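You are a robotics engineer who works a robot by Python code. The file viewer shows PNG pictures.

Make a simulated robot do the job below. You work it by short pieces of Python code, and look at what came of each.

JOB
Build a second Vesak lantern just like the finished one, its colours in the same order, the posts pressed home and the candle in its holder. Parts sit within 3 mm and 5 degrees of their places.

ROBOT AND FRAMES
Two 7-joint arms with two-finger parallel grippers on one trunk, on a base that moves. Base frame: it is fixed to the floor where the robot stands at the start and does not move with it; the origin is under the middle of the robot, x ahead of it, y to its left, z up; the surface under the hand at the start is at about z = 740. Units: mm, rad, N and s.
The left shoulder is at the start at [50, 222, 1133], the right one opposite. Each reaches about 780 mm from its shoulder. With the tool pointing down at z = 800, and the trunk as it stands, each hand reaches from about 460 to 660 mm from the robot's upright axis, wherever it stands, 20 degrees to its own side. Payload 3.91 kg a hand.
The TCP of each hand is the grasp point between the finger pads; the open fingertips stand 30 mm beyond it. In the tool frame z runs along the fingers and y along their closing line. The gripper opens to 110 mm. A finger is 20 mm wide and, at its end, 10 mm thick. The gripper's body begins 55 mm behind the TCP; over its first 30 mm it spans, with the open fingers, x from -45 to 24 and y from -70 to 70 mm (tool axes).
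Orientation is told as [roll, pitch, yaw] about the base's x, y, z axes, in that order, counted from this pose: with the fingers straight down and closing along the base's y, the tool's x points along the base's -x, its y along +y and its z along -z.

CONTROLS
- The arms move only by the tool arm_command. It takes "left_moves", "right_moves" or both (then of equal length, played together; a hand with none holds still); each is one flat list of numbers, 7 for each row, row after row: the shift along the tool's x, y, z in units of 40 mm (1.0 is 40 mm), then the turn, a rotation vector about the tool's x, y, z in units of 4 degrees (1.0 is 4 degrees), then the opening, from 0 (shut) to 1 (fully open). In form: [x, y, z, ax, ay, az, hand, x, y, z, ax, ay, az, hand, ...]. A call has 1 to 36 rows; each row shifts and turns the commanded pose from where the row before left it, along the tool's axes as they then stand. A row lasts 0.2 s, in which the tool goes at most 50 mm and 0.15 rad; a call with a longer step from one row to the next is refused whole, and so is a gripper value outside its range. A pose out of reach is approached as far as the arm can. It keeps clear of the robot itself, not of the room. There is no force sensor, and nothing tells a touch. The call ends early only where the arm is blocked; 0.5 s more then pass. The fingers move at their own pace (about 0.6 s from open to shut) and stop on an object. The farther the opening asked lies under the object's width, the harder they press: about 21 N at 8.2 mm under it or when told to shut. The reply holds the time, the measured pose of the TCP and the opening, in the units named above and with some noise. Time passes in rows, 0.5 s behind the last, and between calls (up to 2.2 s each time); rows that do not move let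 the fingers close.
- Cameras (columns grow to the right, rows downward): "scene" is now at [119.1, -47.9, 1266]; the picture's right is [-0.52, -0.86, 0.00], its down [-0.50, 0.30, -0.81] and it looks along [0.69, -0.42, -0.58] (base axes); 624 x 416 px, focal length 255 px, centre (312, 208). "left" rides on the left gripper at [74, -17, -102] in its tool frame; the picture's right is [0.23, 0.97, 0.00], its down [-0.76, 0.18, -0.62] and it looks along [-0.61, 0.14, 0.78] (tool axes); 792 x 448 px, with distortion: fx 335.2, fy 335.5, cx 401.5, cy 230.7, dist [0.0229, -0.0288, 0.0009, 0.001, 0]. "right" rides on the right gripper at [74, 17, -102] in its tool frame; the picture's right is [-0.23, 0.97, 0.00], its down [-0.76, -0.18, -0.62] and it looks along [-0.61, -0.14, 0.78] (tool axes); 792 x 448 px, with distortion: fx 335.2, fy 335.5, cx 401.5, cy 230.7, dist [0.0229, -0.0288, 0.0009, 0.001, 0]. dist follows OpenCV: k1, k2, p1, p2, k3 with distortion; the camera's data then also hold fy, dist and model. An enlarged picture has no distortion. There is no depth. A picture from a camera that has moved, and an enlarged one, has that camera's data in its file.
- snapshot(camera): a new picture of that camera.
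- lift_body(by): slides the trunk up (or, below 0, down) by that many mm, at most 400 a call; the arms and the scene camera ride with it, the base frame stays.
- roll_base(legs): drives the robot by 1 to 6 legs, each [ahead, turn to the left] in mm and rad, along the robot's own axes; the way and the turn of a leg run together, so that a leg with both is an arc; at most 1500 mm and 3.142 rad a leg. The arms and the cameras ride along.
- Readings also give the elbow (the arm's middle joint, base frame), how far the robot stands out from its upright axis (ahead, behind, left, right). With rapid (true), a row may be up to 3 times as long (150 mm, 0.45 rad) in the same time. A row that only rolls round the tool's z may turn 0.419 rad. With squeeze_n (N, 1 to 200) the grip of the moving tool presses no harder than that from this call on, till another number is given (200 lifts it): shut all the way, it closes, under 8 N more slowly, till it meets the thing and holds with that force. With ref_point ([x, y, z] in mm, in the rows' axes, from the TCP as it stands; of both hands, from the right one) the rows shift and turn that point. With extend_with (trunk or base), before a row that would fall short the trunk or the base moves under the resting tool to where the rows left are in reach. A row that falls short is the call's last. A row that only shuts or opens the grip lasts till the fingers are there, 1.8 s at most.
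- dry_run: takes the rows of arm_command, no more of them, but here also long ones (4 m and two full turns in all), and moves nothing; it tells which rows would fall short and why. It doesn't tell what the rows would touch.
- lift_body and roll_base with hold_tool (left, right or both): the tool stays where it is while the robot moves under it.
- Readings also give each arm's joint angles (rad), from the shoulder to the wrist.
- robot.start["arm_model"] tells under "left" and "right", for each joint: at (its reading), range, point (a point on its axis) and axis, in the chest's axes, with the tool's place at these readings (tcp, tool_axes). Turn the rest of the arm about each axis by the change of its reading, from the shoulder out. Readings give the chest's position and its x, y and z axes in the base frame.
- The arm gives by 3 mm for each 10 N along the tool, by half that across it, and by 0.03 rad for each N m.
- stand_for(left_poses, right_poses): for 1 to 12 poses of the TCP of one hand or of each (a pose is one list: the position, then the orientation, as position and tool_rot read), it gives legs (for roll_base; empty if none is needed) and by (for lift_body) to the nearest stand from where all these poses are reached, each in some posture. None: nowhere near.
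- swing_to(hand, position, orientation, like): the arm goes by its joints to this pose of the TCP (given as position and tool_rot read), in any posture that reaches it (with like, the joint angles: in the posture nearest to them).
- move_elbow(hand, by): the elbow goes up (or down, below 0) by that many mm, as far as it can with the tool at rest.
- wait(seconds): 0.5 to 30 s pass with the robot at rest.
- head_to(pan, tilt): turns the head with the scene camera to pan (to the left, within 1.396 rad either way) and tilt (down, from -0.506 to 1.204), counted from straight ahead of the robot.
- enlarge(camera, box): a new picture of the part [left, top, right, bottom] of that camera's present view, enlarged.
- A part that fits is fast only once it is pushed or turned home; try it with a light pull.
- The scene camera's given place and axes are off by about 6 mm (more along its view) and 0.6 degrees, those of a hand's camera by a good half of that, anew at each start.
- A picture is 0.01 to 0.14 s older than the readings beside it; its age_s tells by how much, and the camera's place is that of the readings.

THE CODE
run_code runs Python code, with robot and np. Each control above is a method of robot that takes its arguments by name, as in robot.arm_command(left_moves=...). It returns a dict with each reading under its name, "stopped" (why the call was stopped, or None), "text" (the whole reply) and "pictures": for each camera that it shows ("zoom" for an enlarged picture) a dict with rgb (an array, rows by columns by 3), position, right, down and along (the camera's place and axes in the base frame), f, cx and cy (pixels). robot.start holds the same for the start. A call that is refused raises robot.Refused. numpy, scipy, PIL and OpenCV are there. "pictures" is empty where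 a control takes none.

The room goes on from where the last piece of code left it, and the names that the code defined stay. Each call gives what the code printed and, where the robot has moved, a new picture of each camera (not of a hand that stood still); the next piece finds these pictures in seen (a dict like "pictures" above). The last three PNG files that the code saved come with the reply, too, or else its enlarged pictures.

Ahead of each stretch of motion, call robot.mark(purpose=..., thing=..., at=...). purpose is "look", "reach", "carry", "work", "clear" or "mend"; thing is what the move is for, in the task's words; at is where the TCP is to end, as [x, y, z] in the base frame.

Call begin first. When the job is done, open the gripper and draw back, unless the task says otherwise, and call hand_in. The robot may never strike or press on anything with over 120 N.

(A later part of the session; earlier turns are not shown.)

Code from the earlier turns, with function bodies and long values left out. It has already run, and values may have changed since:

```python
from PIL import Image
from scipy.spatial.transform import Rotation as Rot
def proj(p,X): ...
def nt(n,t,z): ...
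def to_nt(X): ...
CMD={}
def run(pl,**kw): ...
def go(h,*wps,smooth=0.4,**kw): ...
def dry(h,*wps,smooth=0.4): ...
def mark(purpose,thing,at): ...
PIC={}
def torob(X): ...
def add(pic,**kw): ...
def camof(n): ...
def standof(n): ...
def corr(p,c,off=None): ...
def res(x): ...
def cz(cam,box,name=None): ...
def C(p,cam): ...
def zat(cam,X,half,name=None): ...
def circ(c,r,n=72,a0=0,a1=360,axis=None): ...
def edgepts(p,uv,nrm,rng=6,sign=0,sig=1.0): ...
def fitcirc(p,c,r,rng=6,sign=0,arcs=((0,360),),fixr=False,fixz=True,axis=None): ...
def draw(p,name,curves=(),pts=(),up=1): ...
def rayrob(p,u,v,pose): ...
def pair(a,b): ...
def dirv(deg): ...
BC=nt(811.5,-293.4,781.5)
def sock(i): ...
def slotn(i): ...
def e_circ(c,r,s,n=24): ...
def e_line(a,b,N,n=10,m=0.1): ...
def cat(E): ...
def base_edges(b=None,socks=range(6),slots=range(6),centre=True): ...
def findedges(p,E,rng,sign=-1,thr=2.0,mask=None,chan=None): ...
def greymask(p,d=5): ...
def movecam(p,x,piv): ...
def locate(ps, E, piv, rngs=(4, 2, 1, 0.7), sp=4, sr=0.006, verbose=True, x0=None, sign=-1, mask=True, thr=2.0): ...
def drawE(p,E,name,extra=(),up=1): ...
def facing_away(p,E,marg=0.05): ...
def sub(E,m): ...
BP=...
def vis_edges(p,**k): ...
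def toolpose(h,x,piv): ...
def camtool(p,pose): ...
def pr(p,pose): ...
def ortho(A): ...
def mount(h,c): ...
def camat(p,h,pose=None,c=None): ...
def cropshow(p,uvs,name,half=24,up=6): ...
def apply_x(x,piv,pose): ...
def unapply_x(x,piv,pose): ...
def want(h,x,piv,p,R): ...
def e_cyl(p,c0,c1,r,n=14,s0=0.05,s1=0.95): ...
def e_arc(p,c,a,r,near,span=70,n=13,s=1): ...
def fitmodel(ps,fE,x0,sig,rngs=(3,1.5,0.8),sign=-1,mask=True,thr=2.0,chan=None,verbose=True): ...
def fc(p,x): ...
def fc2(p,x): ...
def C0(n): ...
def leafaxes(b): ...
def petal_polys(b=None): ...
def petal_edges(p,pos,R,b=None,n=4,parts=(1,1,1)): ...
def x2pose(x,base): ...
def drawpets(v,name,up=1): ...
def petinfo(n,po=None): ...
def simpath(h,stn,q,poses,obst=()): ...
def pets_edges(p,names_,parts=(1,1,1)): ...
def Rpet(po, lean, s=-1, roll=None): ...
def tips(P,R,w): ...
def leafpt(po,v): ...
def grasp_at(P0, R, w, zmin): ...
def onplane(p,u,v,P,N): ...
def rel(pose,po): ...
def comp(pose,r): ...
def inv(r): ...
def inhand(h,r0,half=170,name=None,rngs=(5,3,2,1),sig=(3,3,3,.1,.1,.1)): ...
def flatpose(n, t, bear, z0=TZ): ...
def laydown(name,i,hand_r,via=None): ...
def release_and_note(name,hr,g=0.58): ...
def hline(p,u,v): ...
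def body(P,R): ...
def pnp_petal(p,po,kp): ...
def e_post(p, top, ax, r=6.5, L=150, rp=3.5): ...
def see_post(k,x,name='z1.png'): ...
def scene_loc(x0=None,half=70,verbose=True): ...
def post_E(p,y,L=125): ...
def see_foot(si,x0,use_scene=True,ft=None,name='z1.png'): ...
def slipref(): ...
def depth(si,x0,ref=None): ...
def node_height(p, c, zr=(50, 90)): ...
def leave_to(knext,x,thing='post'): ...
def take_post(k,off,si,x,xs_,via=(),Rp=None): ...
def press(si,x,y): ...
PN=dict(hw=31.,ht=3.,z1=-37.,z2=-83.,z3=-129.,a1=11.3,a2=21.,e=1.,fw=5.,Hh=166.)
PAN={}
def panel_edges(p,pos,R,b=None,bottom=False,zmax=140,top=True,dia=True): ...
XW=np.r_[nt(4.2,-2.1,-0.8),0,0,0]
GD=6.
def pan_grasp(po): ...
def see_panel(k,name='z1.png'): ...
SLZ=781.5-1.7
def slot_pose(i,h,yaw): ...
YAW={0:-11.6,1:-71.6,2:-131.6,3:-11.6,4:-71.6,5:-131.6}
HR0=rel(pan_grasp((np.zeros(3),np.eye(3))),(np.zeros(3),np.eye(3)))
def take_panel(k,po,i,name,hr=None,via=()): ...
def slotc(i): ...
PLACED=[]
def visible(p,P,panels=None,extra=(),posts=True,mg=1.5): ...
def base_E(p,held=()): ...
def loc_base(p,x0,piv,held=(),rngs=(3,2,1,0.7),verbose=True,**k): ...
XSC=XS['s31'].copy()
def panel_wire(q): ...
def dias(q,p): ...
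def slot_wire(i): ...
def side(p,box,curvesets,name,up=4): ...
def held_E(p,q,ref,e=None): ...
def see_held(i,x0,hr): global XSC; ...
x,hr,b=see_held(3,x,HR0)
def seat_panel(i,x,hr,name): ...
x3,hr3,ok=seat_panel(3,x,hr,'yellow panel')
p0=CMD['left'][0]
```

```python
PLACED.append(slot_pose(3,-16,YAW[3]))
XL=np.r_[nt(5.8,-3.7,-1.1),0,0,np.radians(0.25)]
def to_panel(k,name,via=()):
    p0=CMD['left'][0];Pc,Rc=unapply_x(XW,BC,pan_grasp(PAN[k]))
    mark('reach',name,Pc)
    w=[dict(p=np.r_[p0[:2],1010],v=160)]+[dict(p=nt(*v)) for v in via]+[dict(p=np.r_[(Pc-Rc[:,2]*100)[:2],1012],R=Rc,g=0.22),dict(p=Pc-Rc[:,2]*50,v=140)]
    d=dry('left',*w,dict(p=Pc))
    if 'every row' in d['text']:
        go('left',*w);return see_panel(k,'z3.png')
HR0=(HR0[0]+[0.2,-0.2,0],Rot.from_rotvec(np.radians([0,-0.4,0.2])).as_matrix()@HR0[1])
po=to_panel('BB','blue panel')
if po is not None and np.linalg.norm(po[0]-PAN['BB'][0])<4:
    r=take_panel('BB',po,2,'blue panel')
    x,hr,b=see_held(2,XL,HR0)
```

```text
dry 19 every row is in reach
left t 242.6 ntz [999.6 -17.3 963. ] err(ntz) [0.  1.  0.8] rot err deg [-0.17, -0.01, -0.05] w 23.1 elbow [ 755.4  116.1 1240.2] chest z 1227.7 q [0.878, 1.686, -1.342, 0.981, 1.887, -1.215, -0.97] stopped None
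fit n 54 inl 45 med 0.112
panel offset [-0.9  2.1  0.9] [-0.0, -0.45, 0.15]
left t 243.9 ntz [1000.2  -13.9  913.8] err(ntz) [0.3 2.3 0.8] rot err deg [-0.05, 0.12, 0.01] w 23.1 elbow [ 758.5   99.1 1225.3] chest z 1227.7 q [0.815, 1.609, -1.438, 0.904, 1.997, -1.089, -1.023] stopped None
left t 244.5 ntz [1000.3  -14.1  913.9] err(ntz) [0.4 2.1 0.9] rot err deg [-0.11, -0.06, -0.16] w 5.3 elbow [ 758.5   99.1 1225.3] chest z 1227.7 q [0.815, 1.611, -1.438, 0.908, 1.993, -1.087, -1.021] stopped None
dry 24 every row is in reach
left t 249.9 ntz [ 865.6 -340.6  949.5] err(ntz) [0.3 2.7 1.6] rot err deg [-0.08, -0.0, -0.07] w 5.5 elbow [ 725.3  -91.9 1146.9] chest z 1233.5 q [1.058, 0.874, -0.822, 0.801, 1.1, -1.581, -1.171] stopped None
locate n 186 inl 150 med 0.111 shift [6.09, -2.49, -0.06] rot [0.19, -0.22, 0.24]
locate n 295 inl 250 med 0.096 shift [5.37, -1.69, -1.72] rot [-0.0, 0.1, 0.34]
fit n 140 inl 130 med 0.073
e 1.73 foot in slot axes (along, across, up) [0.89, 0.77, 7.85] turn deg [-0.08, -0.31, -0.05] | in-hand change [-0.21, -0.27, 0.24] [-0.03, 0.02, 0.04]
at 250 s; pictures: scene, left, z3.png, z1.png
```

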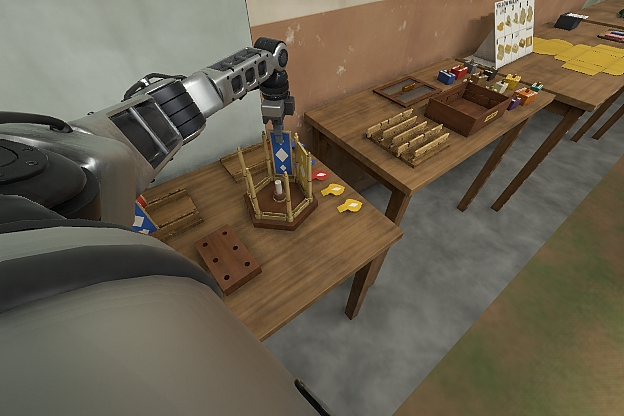

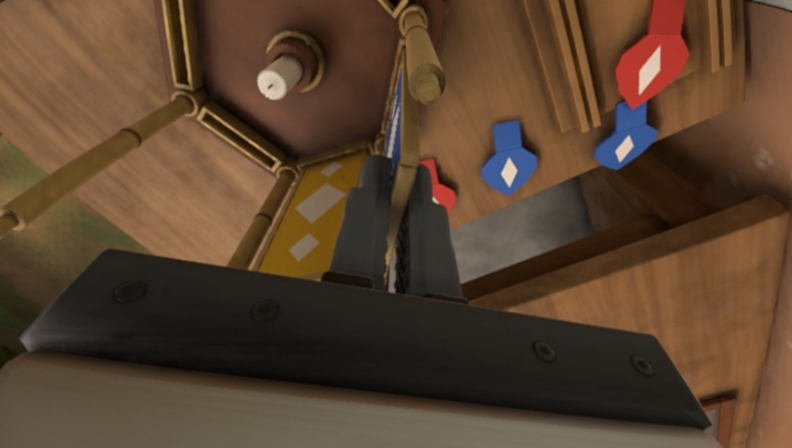

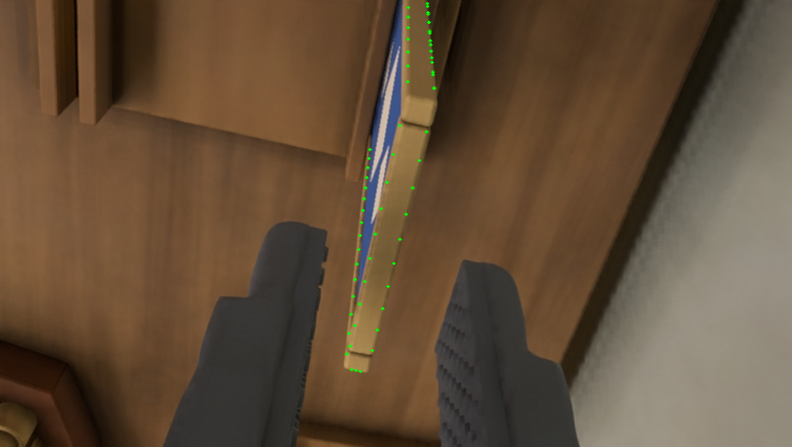

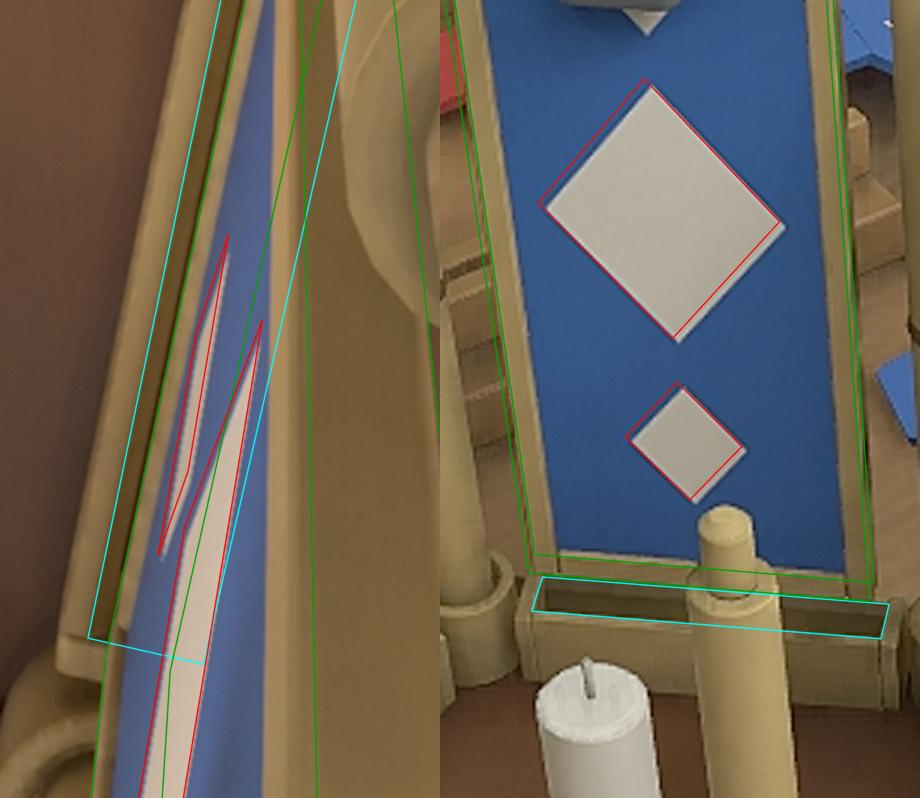

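```python
def held_E(p,q,ref,e=None,only_dia=False):
    pos,R=ref;cam=R.T@(p['position']-pos);sd=np.sign(cam[1]);ex,ey,ez=np.eye(3);hw=PN['hw'];e=PN['e'] if e is None else e
    loc=[]
    for zc,a,c in ((PN['z2'],PN['a2'],PN['b2']),(PN['z3'],PN['a1'],PN['b1'])):
        V=[np.array([a*np.cos(t),sd*PN['e'],zc+c*np.sin(t)]) for t in np.arange(5)*np.pi/2]
        for i in range(4):
            N=(V[i]+V[i+1])/2-[0,sd*PN['e'],zc];loc.append(e_line(V[i],V[i+1],N/np.linalg.norm(N),7,0.2))
    nd=sum(len(l[0]) for l in loc)
    if not only_dia:
      loc.append(e_line(np.array([-hw,sd*2.4,-166]),np.array([hw,sd*2.4,-166]),-ez,10))
      if abs(cam[1])<40:
        s=np.sign(cam[0])
        loc+=[e_line(np.array([s*hw,-sd*2.4,-8]),np.array([s*hw,-sd*2.4,-160]),-sd*ey,16,0.02)]
        loc+=[e_line(np.array([s*hw,-2.5,0]),np.array([s*hw,2.5,0]),s*ex,4,0.3)]
    L=cat(loc);W=L[0]@R.T+pos;ok=visible(p,W)&(W[:,2]>SLZ+3);L[0][:nd,1]+=sd*(e-PN['e']);L=sub(L,ok)
    return L[0]@q[1].T+q[0],L[1]@q[1].T,L[2]@q[1].T
def see_held(i,x0,hr):
    global XSC
    piv=slotc(i);q0=comp(apply_x(x0,BC,CMD['left']),hr)
    pw=zat('left',piv*0.6+BC*0.4,230);p=camat(pw,'left');x=loc_base(p,x0,BC,[q0],sr=0.005)
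    pose=apply_x(x,BC,CMD['left']);q0=comp(pose,hr)
    ph=camat(zat('left',piv+[0,0,25],75),'left',pose)
    pb=C(zat('scene',BC+[0,0,40],75),'scene');XSC=loc_base(pb,XSC,BC,[q0])
    ps=movecam(C(zat('scene',piv+[0,0,50],52),'scene'),XSC,BC)
    c0=(q0[0]-q0[1][:,2]*GD,q0[1])
    def mk(y): c=x2pose(y,c0);return c[0]+c[1][:,2]*GD,c[1]
    sg=[1.5,0.5,2,.004,.008,.008,0.2];Rl=q0[1]
    loc2w=lambda y:np.r_[Rl@y[:3],Rl@y[3:6]]
    V=[v for v in (ph,ps) if len(held_E(v,q0,q0,only_dia=True)[0])>5]
    y=fitmodel(V,lambda p,y:held_E(p,mk(loc2w(y)),q0,y[6],True),np.r_[np.zeros(6),PN['e']],sg,(3,2,1.2,0.8,0.5),sign=-1,chan=[.33,.33,.33],thr=3,mask=False)
    q=mk(loc2w(y));tg=slot_pose(i,0,YAW[i]);e=rel(tg,q);b=e[0]-e[1][:,2]*PN['Hh']+[0,0,PN['Hh']]
    print('e',y[6].round(2),'foot in slot axes (along, across, up)',np.round(b,2).tolist(),'turn deg',np.round(np.degrees(Rot.from_matrix(e[1]).as_rotvec()),2).tolist(),'| in-hand change',np.round(y[:3],2).tolist(),np.round(np.degrees(y[3:6]),2).tolist())
    out=[]
    for p_,hw_,hh_,up in ((ph,110,200,2),(ps,80,133,3)):
        u,v=proj(p_,q[0]-q[1][:,2]*125)[0];Hh,W=p_['rgb'].shape[:2];u=int(np.clip(u,hw_,W-hw_));v=int(np.clip(v,hh_,Hh-hh_))
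        side(p_,[u-hw_,v-hh_,u+hw_,v+hh_],[[slot_wire(i)]+panel_wire(q)+dias(q,p_)],'tmp.jpg',up);out.append(np.array(Image.open('tmp.jpg'))[:798])
    Image.fromarray(np.hstack(out)).save('z1.png')
    return x,rel(pose,q),b
x,hr,b=see_held(2,x,HR0)
```

```text
locate n 187 inl 149 med 0.112 shift [6.09, -2.49, -0.07] rot [0.18, -0.22, 0.24]
locate n 297 inl 248 med 0.095 shift [5.38, -1.69, -1.73] rot [-0.0, 0.1, 0.34]
fit n 100 inl 100 med 0.028
e 1.97 foot in slot axes (along, across, up) [0.21, 0.35, 6.55] turn deg [-0.17, -0.52, 0.11] | in-hand change [-1.49, 0.1, -1.53] [-0.13, -0.23, 0.12]
at 250 s; pictures: z1.png
```

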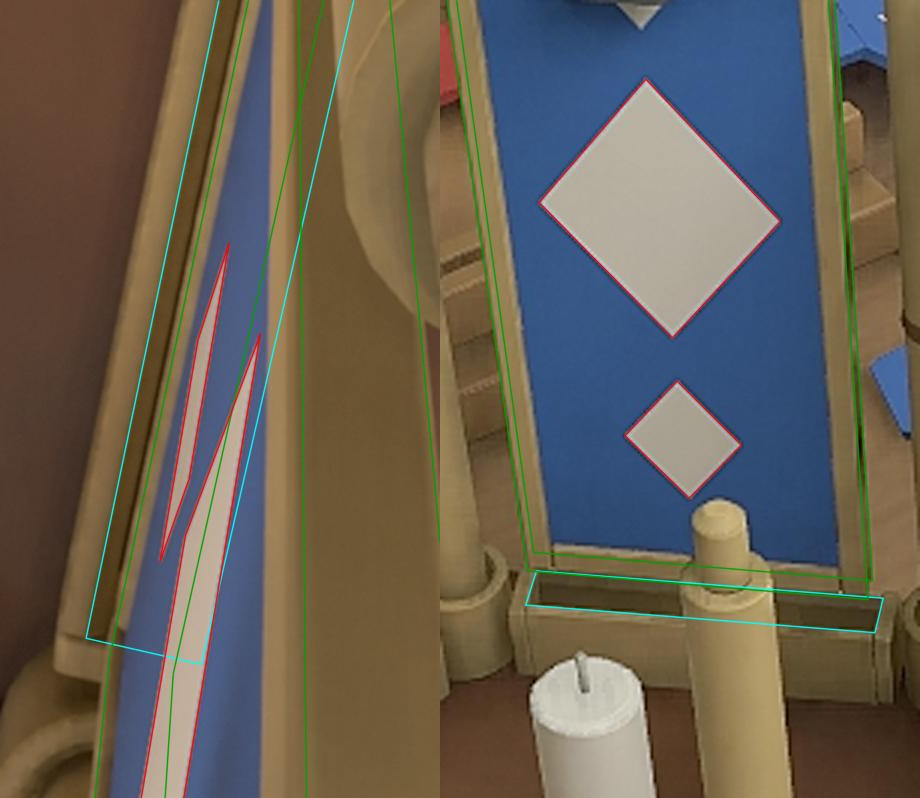

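```python
def seat_panel(i,x,hr,name):
    def tgt(h): return unapply_x(x,BC,comp(slot_pose(i,h,YAW[i]),inv(hr)))
    P1,R1=tgt(2.5);P2,_=tgt(-3);P3,_=tgt(-17.3)
    mark('carry',name,P3)
    go('left',dict(p=P1,R=R1,v=20),dict(p=P2,v=20),dict(p=P3,v=32),smooth=0.2)
    x3,hr3,b=see_held(i,x+np.array([0,0,1,0,0,0]),hr)
    if b[2]>-15 or abs(b[0])>1.5 or abs(b[1])>1.5: print('NOT SEATED');return False
    p0=CMD['left'][0]
    mark('clear',name,p0+[0,0,70])
    go('left',dict(p=p0+[0,0,1],g=0.2,T=0.3),smooth=0)
    see_held(i,x,hr3)
    PLACED.append(slot_pose(i,-16,YAW[i]));return True
ok=seat_panel(2,x,hr,'blue panel')
```

```text
left t 251.4 ntz [ 866.2 -341.5  926.2] err(ntz) [-0.5  1.6  2.2] rot err deg [0.08, 0.01, 0.27] w 5.5 elbow [ 719.7  -98.5 1136.2] chest z 1233.5 q [1.04, 0.841, -0.82, 0.723, 1.098, -1.527, -1.211] stopped None
locate n 174 inl 147 med 0.091 shift [5.49, -2.89, 1.12] rot [0.25, -0.04, 0.39]
locate n 295 inl 247 med 0.099 shift [5.53, -1.77, -1.98] rot [0.01, 0.1, 0.35]
fit n 81 inl 81 med 0.023
e 1.95 foot in slot axes (along, across, up) [-0.65, 0.1, -16.5] turn deg [0.12, 0.04, 0.13] | in-hand change [-0.23, 0.02, -0.16] [-0.06, -0.04, -0.01]
left t 252.6 ntz [ 866.1 -341.4  926.1] err(ntz) [-0.6  1.6  1.1] rot err deg [0.12, 0.05, 0.15] w 22.5 elbow [ 719.7  -98.5 1136.2] chest z 1233.5 q [1.038, 0.841, -0.82, 0.728, 1.098, -1.527, -1.208] stopped None
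locate n 177 inl 143 med 0.092 shift [5.24, -2.94, -0.49] rot [0.31, -0.06, 0.35]
locate n 293 inl 242 med 0.109 shift [5.34, -1.76, -1.62] rot [-0.01, 0.09, 0.35]
fit n 63 inl 49 med 0.142
e 2.07 foot in slot axes (along, across, up) [0.13, 0.61, -17.51] turn deg [0.0, -0.32, 0.13] | in-hand change [0.18, 0.77, -0.37] [-0.15, -0.3, 0.03]
at 253 s; pictures: scene, left, z1.png
```

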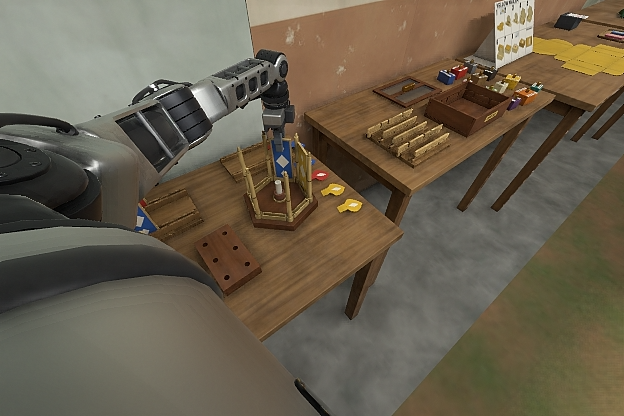

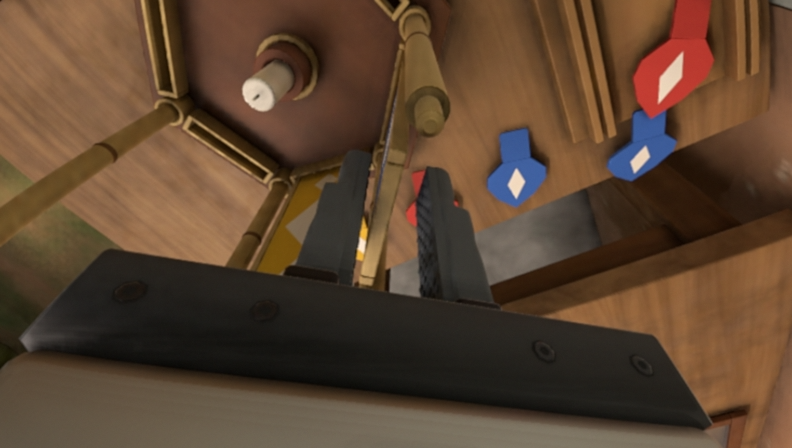

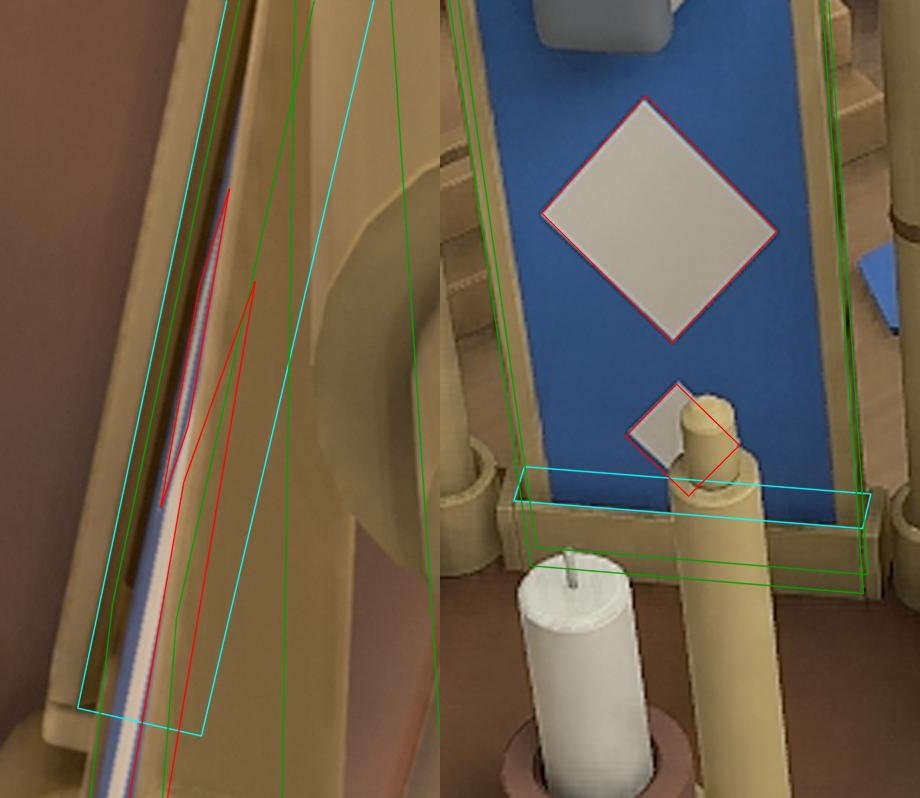

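```python
import inspect
print(GD)
s=robot.snapshot(camera='left');Image.fromarray(s['pictures']['left']['rgb']).resize((1584,896)).save('a1.png')
pz=zat('scene',BC+[0,0,80],150,'a2.png')
```

```text
6.0
at 253 s; pictures: a1.png, a2.png
```

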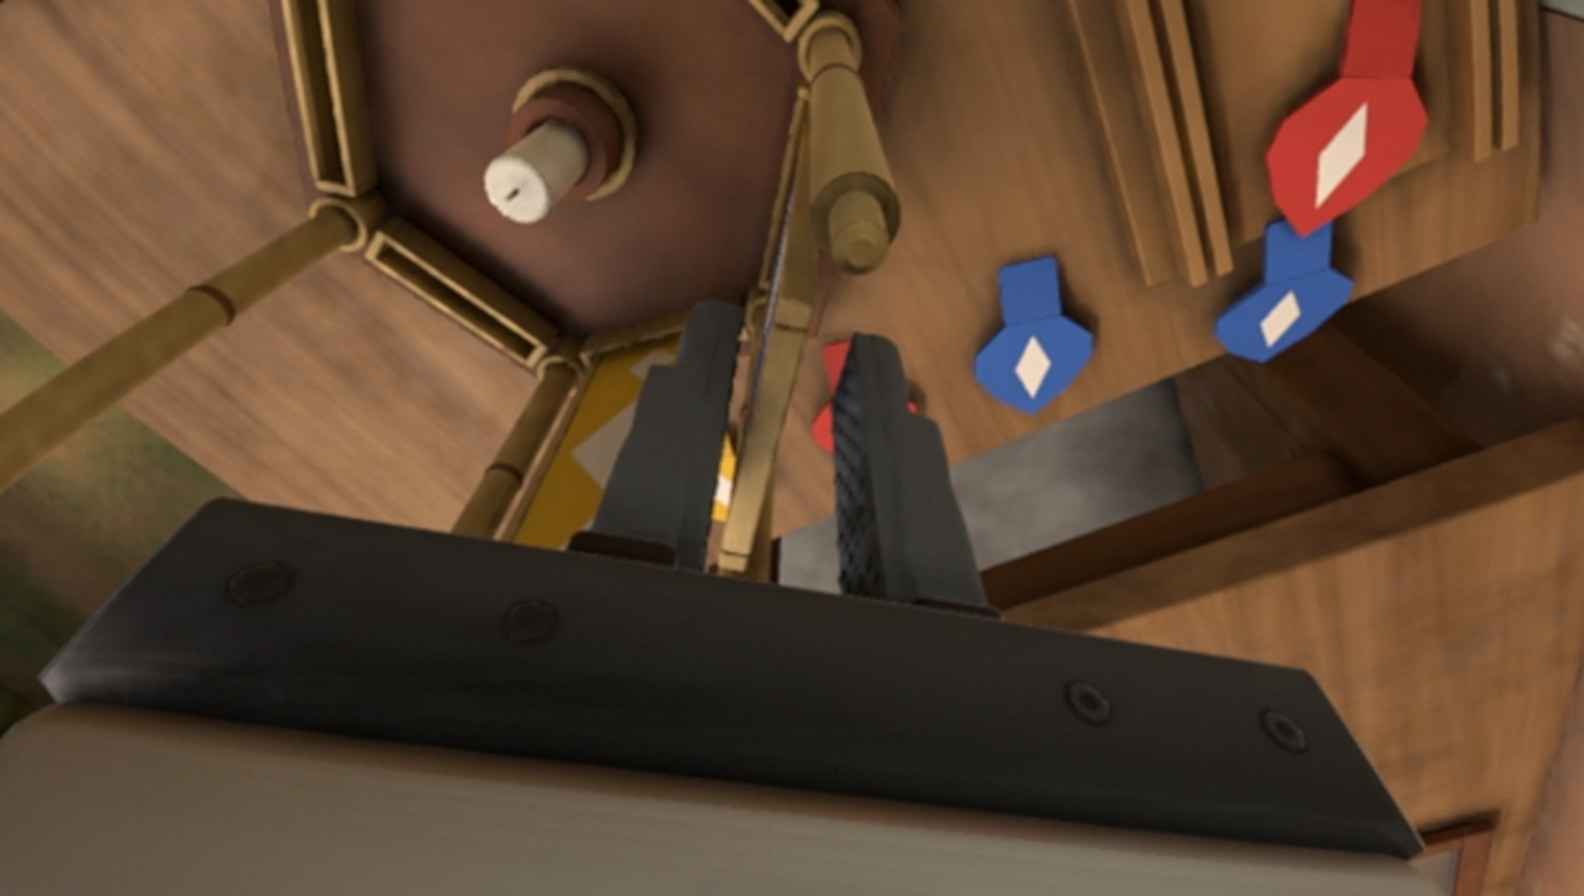

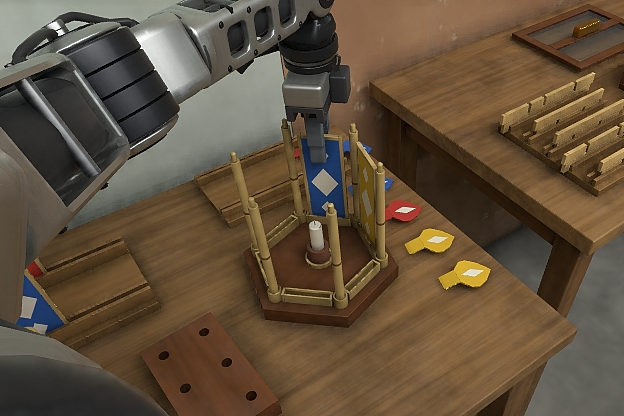

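```python
i=2
pw=zat('left',slotc(i)*0.6+BC*0.4,230);x=loc_base(camat(pw,'left'),XL,BC,[PLACED[-1]],sr=0.005)
pose=apply_x(x,BC,CMD['left'])
ph=camat(zat('left',PLACED[-1][0],110),'left',pose)
def leaned(q,deg):
    foot=q[0]-q[1][:,2]*166;R=Rot.from_rotvec(q[1][:,0]*np.radians(deg)).as_matrix()@q[1];return foot+R[:,2]*166,R
q=PLACED[-1]
Hh,W=ph['rgb'].shape[:2]
side(ph,[W//2-200,0,W//2+200,Hh],[panel_wire(leaned(q,d)) for d in (0,1.5,-1.5)],'a1.png',1)
im=Image.open('a1.png');im.resize((int(im.width*1.5),int(im.height*1.5))).save('a1.png')
print(to_nt(leaned(q,1.5)[0]),to_nt(q[0]))
```

```text
locate n 176 inl 143 med 0.094 shift [5.25, -2.93, -0.48] rot [0.31, -0.06, 0.35]
[ 874.6 -349.4  929.7] [ 871.3 -346.5  929.8]
at 253 s; pictures: a1.png
```

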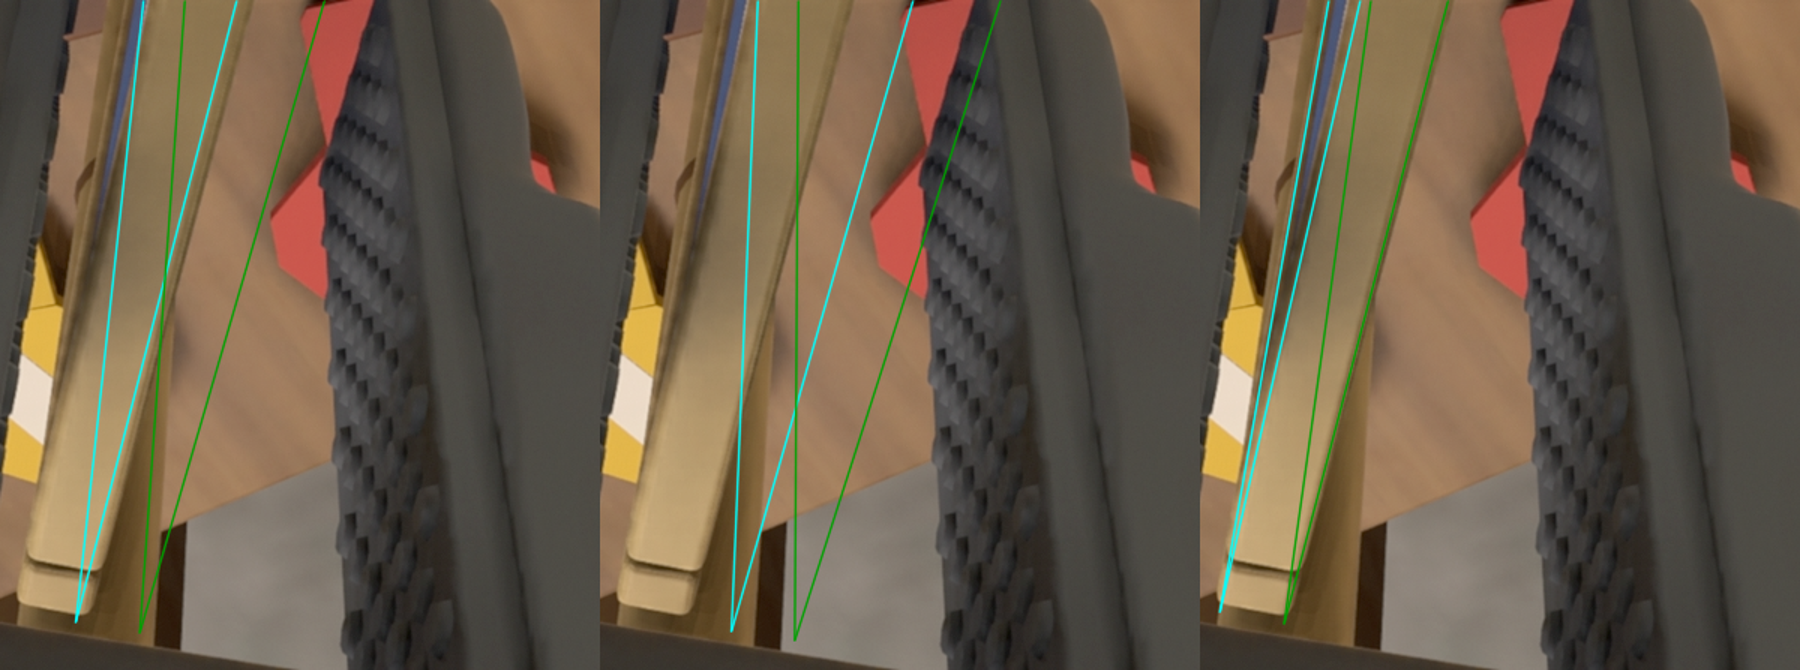

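```python
pb=C(zat('scene',BC+[0,0,40],75),'scene');XSC=loc_base(pb,XSC,BC,[])
q=PLACED[0]
ps=movecam(C(zat('scene',q[0]-[0,0,75],60),'scene'),XSC,BC)
u,v=proj(ps,q[0]-[0,0,75])[0];Hh,W=ps['rgb'].shape[:2];u=int(u)
side(ps,[u-70,0,u+70,Hh],[panel_wire(leaned(q,d)) for d in (0,1.5,-1.5)]+[[]],'a1.png',3)
print(to_nt(leaned(q,1.5)[0]),to_nt(q[0]))
```

```text
locate n 293 inl 243 med 0.106 shift [5.34, -1.76, -1.62] rot [-0.01, 0.09, 0.35]
[ 796.3 -367.5  929.7] [ 795.4 -371.8  929.8]
at 253 s; pictures: a1.png
```

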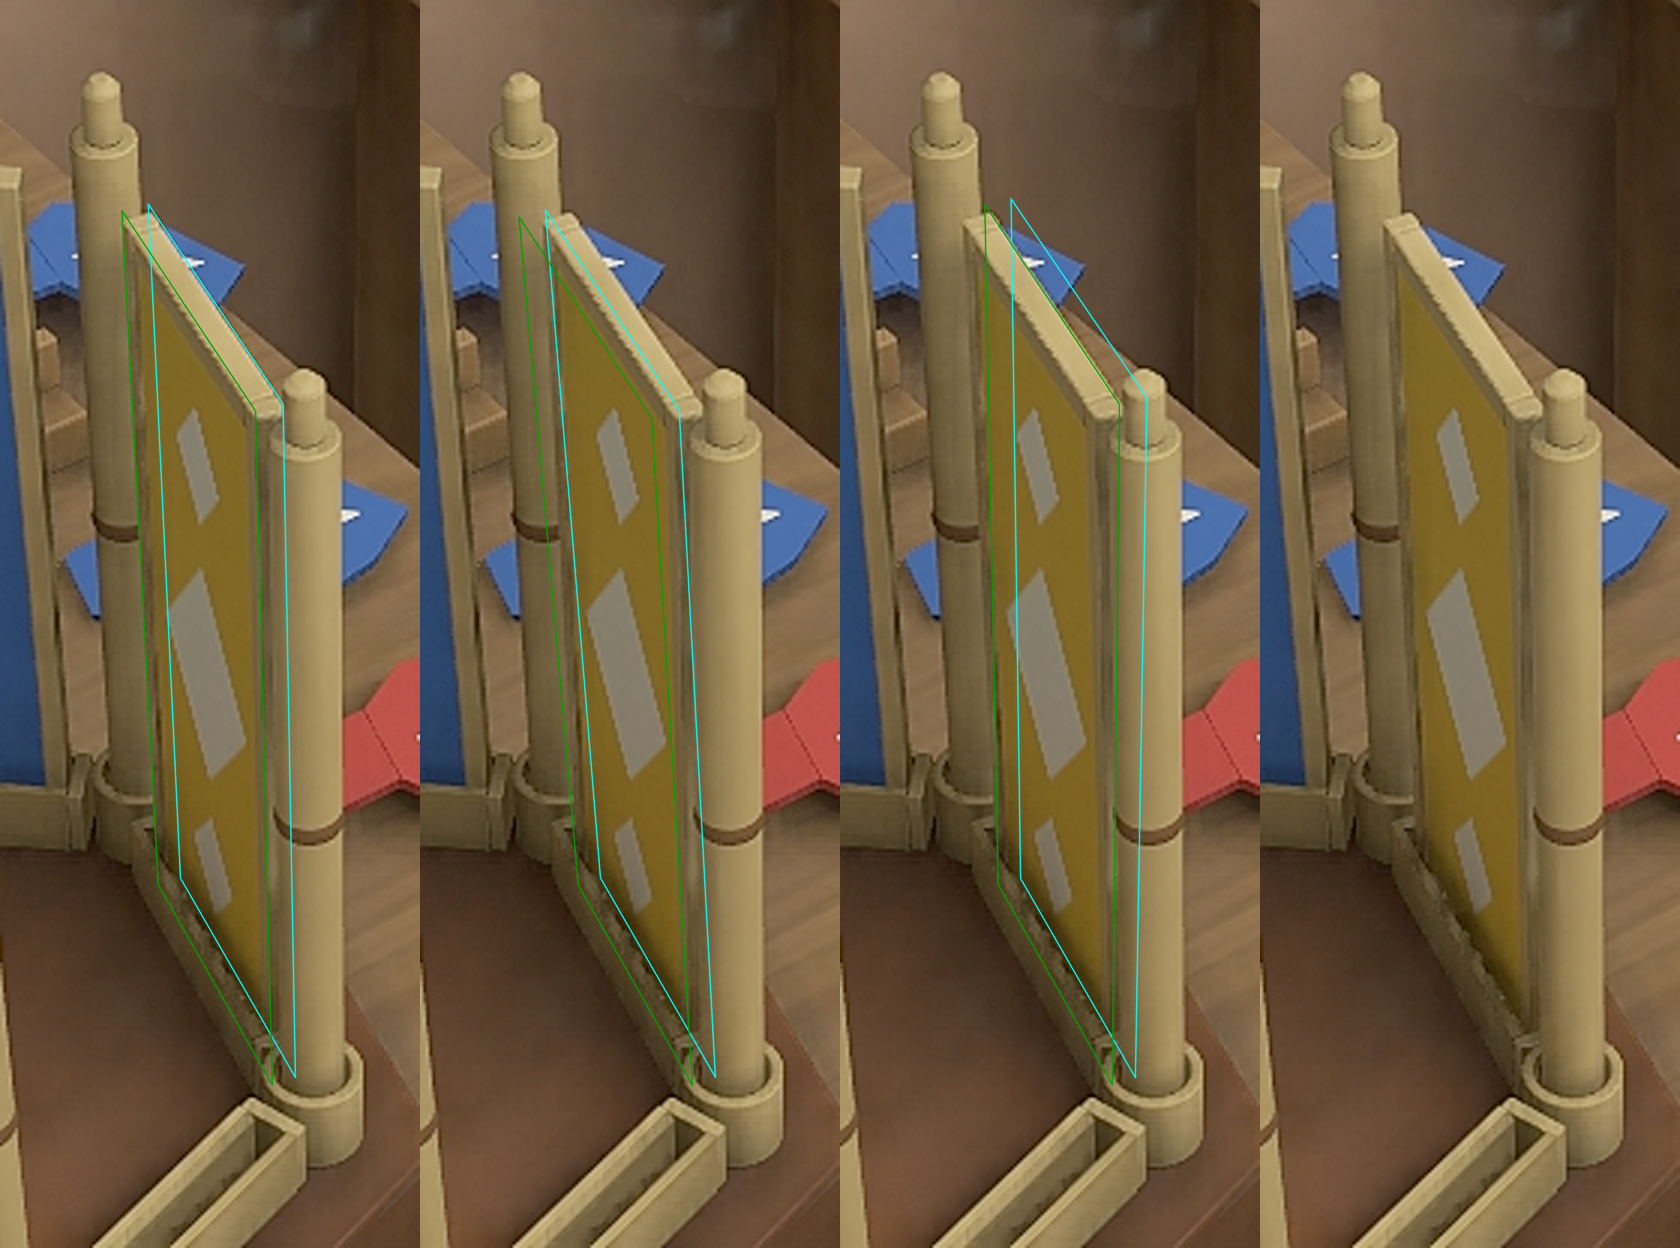

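```python
mark('mend','blue panel',CMD['left'][0])
go('left',dict(g=0,T=0.1),smooth=0)
x,hr,b=see_held(2,XL,HR0)
print(BP)
```

```text
left t 253.2 ntz [ 867.7 -341.9  925.9] err(ntz) [1.  1.1 0.9] rot err deg [0.12, 0.05, 0.27] w 5.7 elbow [ 718.5  -96.2 1138.5] chest z 1233.5 q [1.038, 0.843, -0.82, 0.73, 1.098, -1.531, -1.208] stopped None
locate n 175 inl 144 med 0.097 shift [5.36, -2.79, 0.39] rot [0.27, -0.07, 0.37]
locate n 295 inl 249 med 0.098 shift [5.4, -1.72, -1.72] rot [-0.01, 0.09, 0.35]
fit n 38 inl 38 med 0.045
e 1.94 foot in slot axes (along, across, up) [-0.72, 0.19, -16.25] turn deg [0.17, 0.09, -0.04] | in-hand change [-1.52, -0.08, -1.71] [-0.13, -0.18, -0.05]
{'ri': 7.05, 'ro': 9.8, 'ci': 17.25, 'co': 21.05, 'zc': -11.0, 'zs': -1.7, 'wi': 4.6, 'wo': 6.9, 'li': 32.0, 'lo': 34.9, 'ap': 80.0}
at 253 s; pictures: scene, left, z1.png
```

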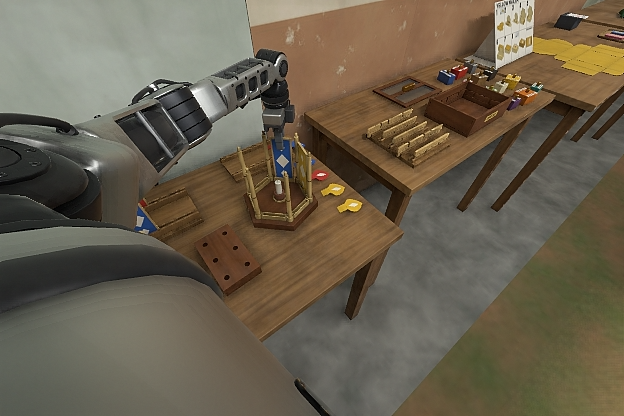

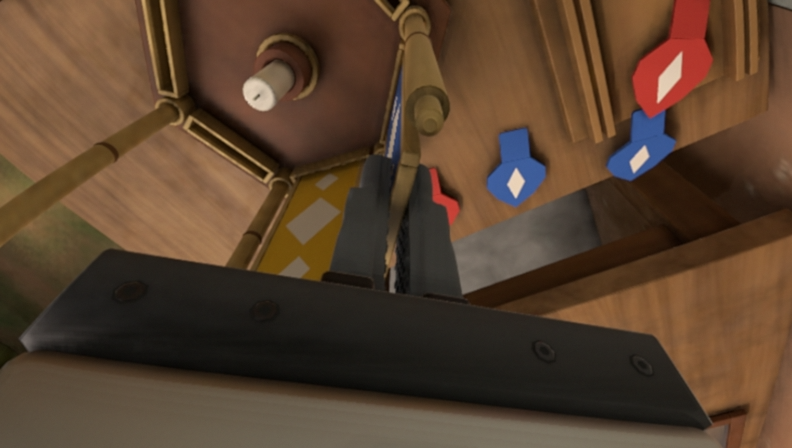

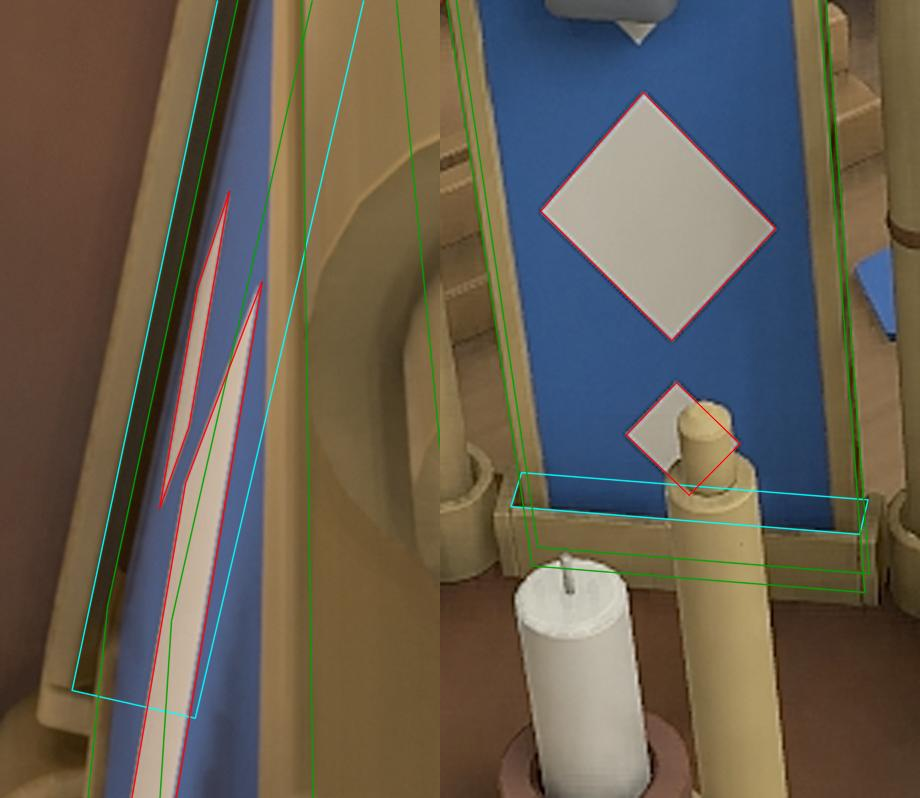

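```python
mark('clear','blue panel',CMD['left'][0]+[0,0,70])
go('left',dict(g=0.2,T=0.5),smooth=0)
def see_lean(i,name='a1.png'):
    q=slot_pose(i,-16,YAW[i])
    pw=zat('left',slotc(i)*0.6+BC*0.4,230);x=loc_base(camat(pw,'left'),XL,BC,[q],sr=0.005)
    pose=apply_x(x,BC,CMD['left'])
    ph=camat(zat('left',q[0]+10*q[1][:,0],140),'left',pose)
    Hh,W=ph['rgb'].shape[:2]
    side(ph,[W//2-200,0,W//2+200,Hh],[panel_wire(leaned(q,d)) for d in (0,1.5,-1.5)],name,1)
see_lean(2)
```

```text
left t 254.4 ntz [ 866.  -341.9  925.5] err(ntz) [-0.7  1.1  0.5] rot err deg [0.08, 0.01, 0.27] w 21.7 elbow [ 718.7  -94.3 1136.2] chest z 1233.5 q [1.038, 0.841, -0.82, 0.728, 1.098, -1.527, -1.208] stopped None
locate n 174 inl 139 med 0.097 shift [5.48, -2.94, -0.53] rot [0.32, -0.08, 0.35]
at 254 s; pictures: scene, left, a1.png
```

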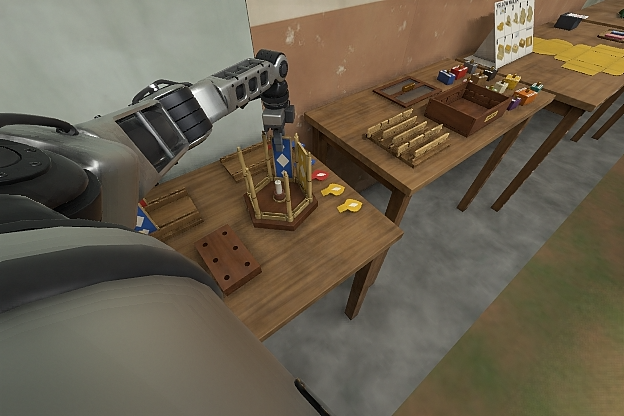

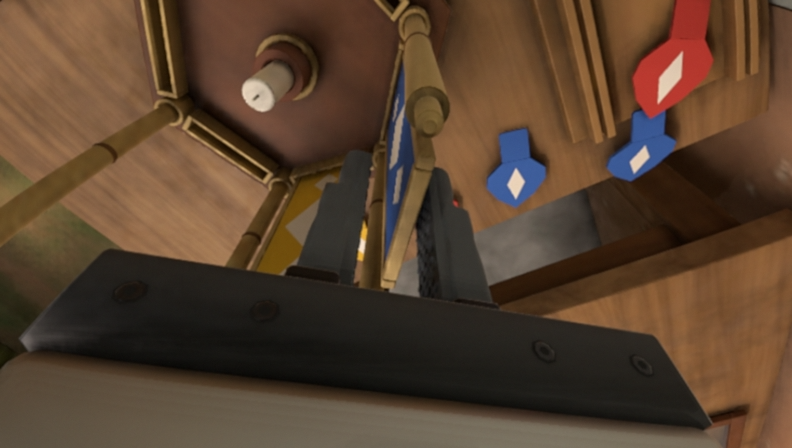

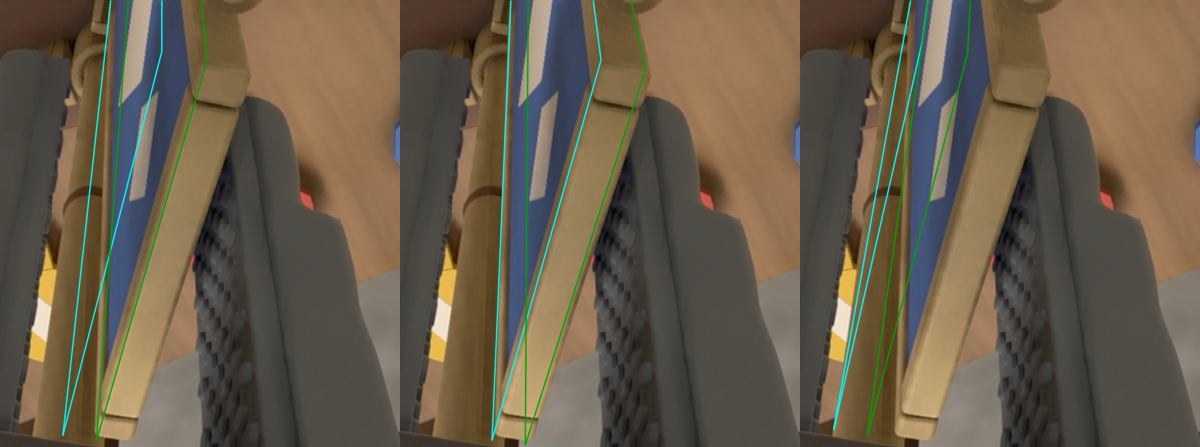

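```python
print(list(PIC.keys()))
for k,p in PIC.items():
    try: print(k,p['rgb'].shape,np.round(to_nt(p['position'])),np.round(to_nt(p['along']),2),round(p['f']))
    except Exception as e: print(k,'?')
```

```text
['r1_base', 'r1_posts', 's2', 's2_model', 's2_top', 's2_bot', 's2_ring', 's2_base', 's2_pet', 's2_posts', 's2_pan', 's0_top', 's3', 'l3', 'r3', 'l3_ring', 'l3_pan', 's3_pan', 's3_base', 's3_pet', 'r3_base', 's0_base', 'r0_base', 's0_a', 'r0_b', 'l0_c', 'l4_hold', 'l5_hold', 's6', 'r6', 'r6_pet', 'r6_base', 'r7', 'r7_leg', 'r7_pet', 'r7_base', 'l8', 's8', 's8_pet', 'l8_ring', 'l9_base', 'l9_pet', 'l10', 'l11', 'l12', 'l13', 'l13_c', 'l13_p', 's13', 'l14_p', 'l15', 'l16', 'l17', 'l17_p', 'l17_c', 's17', 's17_p', 'r18', 'l19_p', 'l20', 'l21', 'l22', 'l22_pr1', 'l23', 'l24', 'l25', 's25', 'l26', 's27_base', 's27_posts', 'r27_base', 'r27_posts', 's27_model', 'r27_model', 'r28', 'r28z', 's28', 's29_m', 'r30', 's30', 's30_pan', 'l31', 'l31_base', 's31', 'l31_pan', 'l32', 'l32z', 's32']
r1_base (447, 792, 3) [ 423. -266. 1254.] [ 0.6  0.1 -0.8] 939
r1_posts (447, 792, 3) [ 423. -266. 1254.] [ 0.6  0.1 -0.8] 939
s2 (416, 624, 3) [ 129.   17. 1365.] [ 0.8  0.  -0.6] 255
s2_model (416, 624, 3) [ 129.   17. 1365.] [ 0.8  0.  -0.6] 815
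s2_top (416, 624, 3) [ 129.   17. 1365.] [ 0.8  0.  -0.6] 1514
s2_bot (416, 624, 3) [ 129.   17. 1365.] [ 0.8  0.  -0.6] 1514
s2_ring (416, 624, 3) [ 129.   17. 1365.] [ 0.8  0.  -0.6] 1514
s2_base (416, 624, 3) [ 129.   17. 1365.] [ 0.8  0.  -0.6] 1514
s2_pet (416, 624, 3) [ 129.   17. 1365.] [ 0.8  0.  -0.6] 1514
s2_posts (416, 624, 3) [ 129.   17. 1365.] [ 0.8  0.  -0.6] 1093
s2_pan (416, 624, 3) [ 129.   17. 1365.] [ 0.8  0.  -0.6] 1514
s0_top (416, 624, 3) [ 128.    7. 1266.] [ 0.8 -0.1 -0.6] 1529
s3 (416, 624, 3) [ 395. -116. 1340.] [ 0.6 -0.1 -0.8] 255
l3 (448, 792, 3) [ 693.  258. 1214.] [ 0.5  0.3 -0.8] 335
r3 (448, 792, 3) [ 404. -578. 1256.] [ 0.5 -0.3 -0.8] 335
l3_ring (447, 792, 3) [ 693.  258. 1214.] [ 0.5  0.3 -0.8] 752
l3_pan (447, 792, 3) [ 693.  258. 1214.] [ 0.5  0.3 -0.8] 543
s3_pan (416, 624, 3) [ 395. -116. 1340.] [ 0.6 -0.1 -0.8] 1060
s3_base (416, 624, 3) [ 395. -116. 1340.] [ 0.6 -0.1 -0.8] 1395
s3_pet (416, 624, 3) [ 395. -116. 1340.] [ 0.6 -0.1 -0.8] 1325
r3_base (447, 792, 3) [ 404. -578. 1256.] [ 0.5 -0.3 -0.8] 592
s0_base (416, 624, 3) [ 128.    7. 1266.] [ 0.8 -0.1 -0.6] 1514
r0_base (447, 792, 3) [ 421. -263. 1155.] [ 0.6  0.1 -0.8] 1002
s0_a (416, 624, 3) [ 128.    7. 1266.] [ 0.8 -0.1 -0.6] 883
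r0_b (447, 792, 3) [ 421. -263. 1155.] [ 0.6  0.1 -0.8] 984
l0_c (447, 792, 3) [ 327.   70. 1111.] [ 0.5  0.4 -0.8] 647
l4_hold (447, 792, 3) [723. 341. 953.] [ 0.6 -0.1 -0.8] 1330
l5_hold (447, 792, 3) [718. 341. 884.] [ 0.6 -0.1 -0.8] 1327
s6 (416, 624, 3) [ 447.  -78. 1338.] [ 0.6  0.1 -0.8] 255
r6 (448, 792, 3) [ 601. -513. 1256.] [ 0.6 -0.1 -0.8] 335
r6_pet (447, 792, 3) [ 601. -513. 1256.] [ 0.6 -0.1 -0.8] 1155
r6_base (447, 792, 3) [ 601. -513. 1256.] [ 0.6 -0.1 -0.8] 802
r7 (448, 792, 3) [ 652. -602. 1256.] [ 0.2  0.6 -0.8] 335
r7_leg (447, 792, 3) [ 652. -602. 1256.] [ 0.2  0.6 -0.8] 478
r7_pet (447, 792, 3) [ 652. -602. 1256.] [ 0.2  0.6 -0.8] 809
r7_base (447, 792, 3) [ 652. -602. 1256.] [ 0.2  0.6 -0.8] 1155
l8 (448, 792, 3) [ 754.  297. 1195.] [ 0.6 -0.1 -0.8] 335
s8 (416, 624, 3) [ 388. -127. 1338.] [ 0.6 -0.1 -0.8] 255
s8_pet (416, 624, 3) [ 388. -127. 1338.] [ 0.6 -0.1 -0.8] 1514
l8_ring (447, 792, 3) [ 754.  297. 1195.] [ 0.6 -0.1 -0.8] 940
l9_base (447, 792, 3) [ 852. -151. 1194.] [ 0.3 -0.5 -0.8] 926
l9_pet (447, 792, 3) [ 852. -151. 1194.] [ 0.3 -0.5 -0.8] 625
l10 (447, 792, 3) [ 752. -248.  948.] [ 0.5 -0.4 -0.8] 573
l11 (447, 792, 3) [ 748. -244.  918.] [ 0.5 -0.4 -0.8] 434
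l12 (447, 792, 3) [ 747. -243.  910.] [ 0.5 -0.4 -0.8] 435
l13 (448, 792, 3) [ 879. -174.  936.] [ 0.8  0.1 -0.6] 335
l13_c (447, 792, 3) [ 879. -174.  936.] [ 0.8  0.1 -0.6] 1209
l13_p (447, 792, 3) [ 879. -174.  936.] [ 0.8  0.1 -0.6] 536
s13 (416, 624, 3) [ 318. -162. 1336.] [ 0.5 -0.3 -0.8] 1766
l14_p (447, 792, 3) [ 883. -174.  888.] [ 0.8  0.1 -0.6] 586
l15 (447, 792, 3) [ 722. -239.  950.] [ 0.7 -0.4 -0.6] 433
l16 (447, 792, 3) [ 724. -240.  920.] [ 0.7 -0.4 -0.6] 402
l17 (447, 792, 3) [ 733. -194. 1203.] [ 0.6 -0.3 -0.8] 499
l17_p (447, 792, 3) [ 733. -194. 1203.] [ 0.6 -0.3 -0.8] 885
l17_c (447, 792, 3) [ 733. -194. 1203.] [ 0.6 -0.3 -0.8] 2015
s17 (416, 624, 3) [ 317. -161. 1336.] [ 0.5 -0.3 -0.8] 1325
s17_p (416, 624, 3) [ 317. -161. 1336.] [ 0.5 -0.3 -0.8] 1514
r18 (447, 792, 3) [-101. -631. 1256.] [ 0.6  0.  -0.8] 478
l19_p (447, 792, 3) [ 739. -504. 1203.] [ 0.5 -0.4 -0.8] 673
l20 (447, 792, 3) [1016. -375.  956.] [-0.4 -0.1 -0.9] 662
l21 (447, 792, 3) [1013. -375.  901.] [-0.4 -0.2 -0.9] 830
l22 (447, 792, 3) [1014. -315.  949.] [-0.4  0.1 -0.9] 662
l22_pr1 (447, 792, 3) [1014. -315.  949.] [-0.4  0.1 -0.9] 705
l23 (447, 792, 3) [1007. -150.  928.] [ 0.3 -0.6 -0.7] 663
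l24 (447, 792, 3) [1004. -152.  944.] [ 0.3 -0.6 -0.7] 751
l25 (447, 792, 3) [ 989. -386.  890.] [ 0.6  0.7 -0.4] 660
s25 (416, 624, 3) [ 344. -371. 1233.] [ 0.4 -0.5 -0.8] 1514
l26 (447, 792, 3) [ 915. -350. 1103.] [ 0.1 -0.6 -0.8] 430
s27_base (416, 624, 3) [ 346.   18. 1332.] [ 0.5 -0.2 -0.8] 1136
s27_posts (416, 624, 3) [ 346.   18. 1332.] [ 0.5 -0.2 -0.8] 757
r27_base (447, 792, 3) [ 753. -282. 1255.] [-0.1  0.6 -0.8] 1106
r27_posts (447, 792, 3) [ 753. -282. 1255.] [-0.1  0.6 -0.8] 1074
s27_model (416, 624, 3) [ 346.   18. 1332.] [ 0.5 -0.2 -0.8] 722
r27_model (447, 792, 3) [ 753. -282. 1255.] [-0.1  0.6 -0.8] 1155
r28 (447, 792, 3) [ 882. -383. 1060.] [ 0.1  0.6 -0.8] 659
r28z (447, 792, 3) [ 882. -383. 1060.] [ 0.1  0.6 -0.8] 2014
s28 (416, 624, 3) [ 346.   18. 1332.] [ 0.5 -0.2 -0.8] 1527
s29_m (416, 624, 3) [ 346.   18. 1332.] [ 0.5 -0.2 -0.8] 1527
r30 (447, 792, 3) [ 666. -363. 1222.] [ 0.6  0.3 -0.8] 573
s30 (416, 624, 3) [ 346.   18. 1334.] [ 0.5 -0.2 -0.8] 935
s30_pan (416, 624, 3) [ 346.   18. 1334.] [ 0.5 -0.2 -0.8] 993
l31 (448, 792, 3) [ 869.   41. 1201.] [ 0.1 -0.6 -0.8] 335
l31_base (447, 792, 3) [ 869.   41. 1201.] [ 0.1 -0.6 -0.8] 781
s31 (416, 624, 3) [ 316.  -58. 1342.] [ 0.5 -0.4 -0.8] 935
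l31_pan (447, 792, 3) [ 869.   41. 1201.] [ 0.1 -0.6 -0.8] 993
l32 (447, 792, 3) [ 712. -367. 1050.] [ 0.6  0.  -0.8] 628
l32z (447, 792, 3) [ 712. -367. 1050.] [ 0.6  0.  -0.8] 2014
s32 (416, 624, 3) [ 316.  -58. 1344.] [ 0.5 -0.4 -0.8] 1529
at 254 s; pictures: none, as the robot has not moved
```

```python
def up(k,f): im=Image.fromarray(PIC[k]['rgb']);return np.array(im.resize((int(im.width*f),int(im.height*f)),Image.BICUBIC))
Image.fromarray(np.vstack([np.hstack([up('s2_top',1.5),up('s2_bot',1.5)]),np.hstack([up('s0_top',1.5),up('s29_m',1.5)])])).save('a1.png')
Image.fromarray(np.vstack([up('r27_model',1.6),up('l8_ring',1.6)])).save('a2.png')
Image.fromarray(np.vstack([up('l3_ring',1.6),up('r30',1.6)])).save('a3.png')
```

```text
at 254 s; pictures: a1.png, a2.png, a3.png
```

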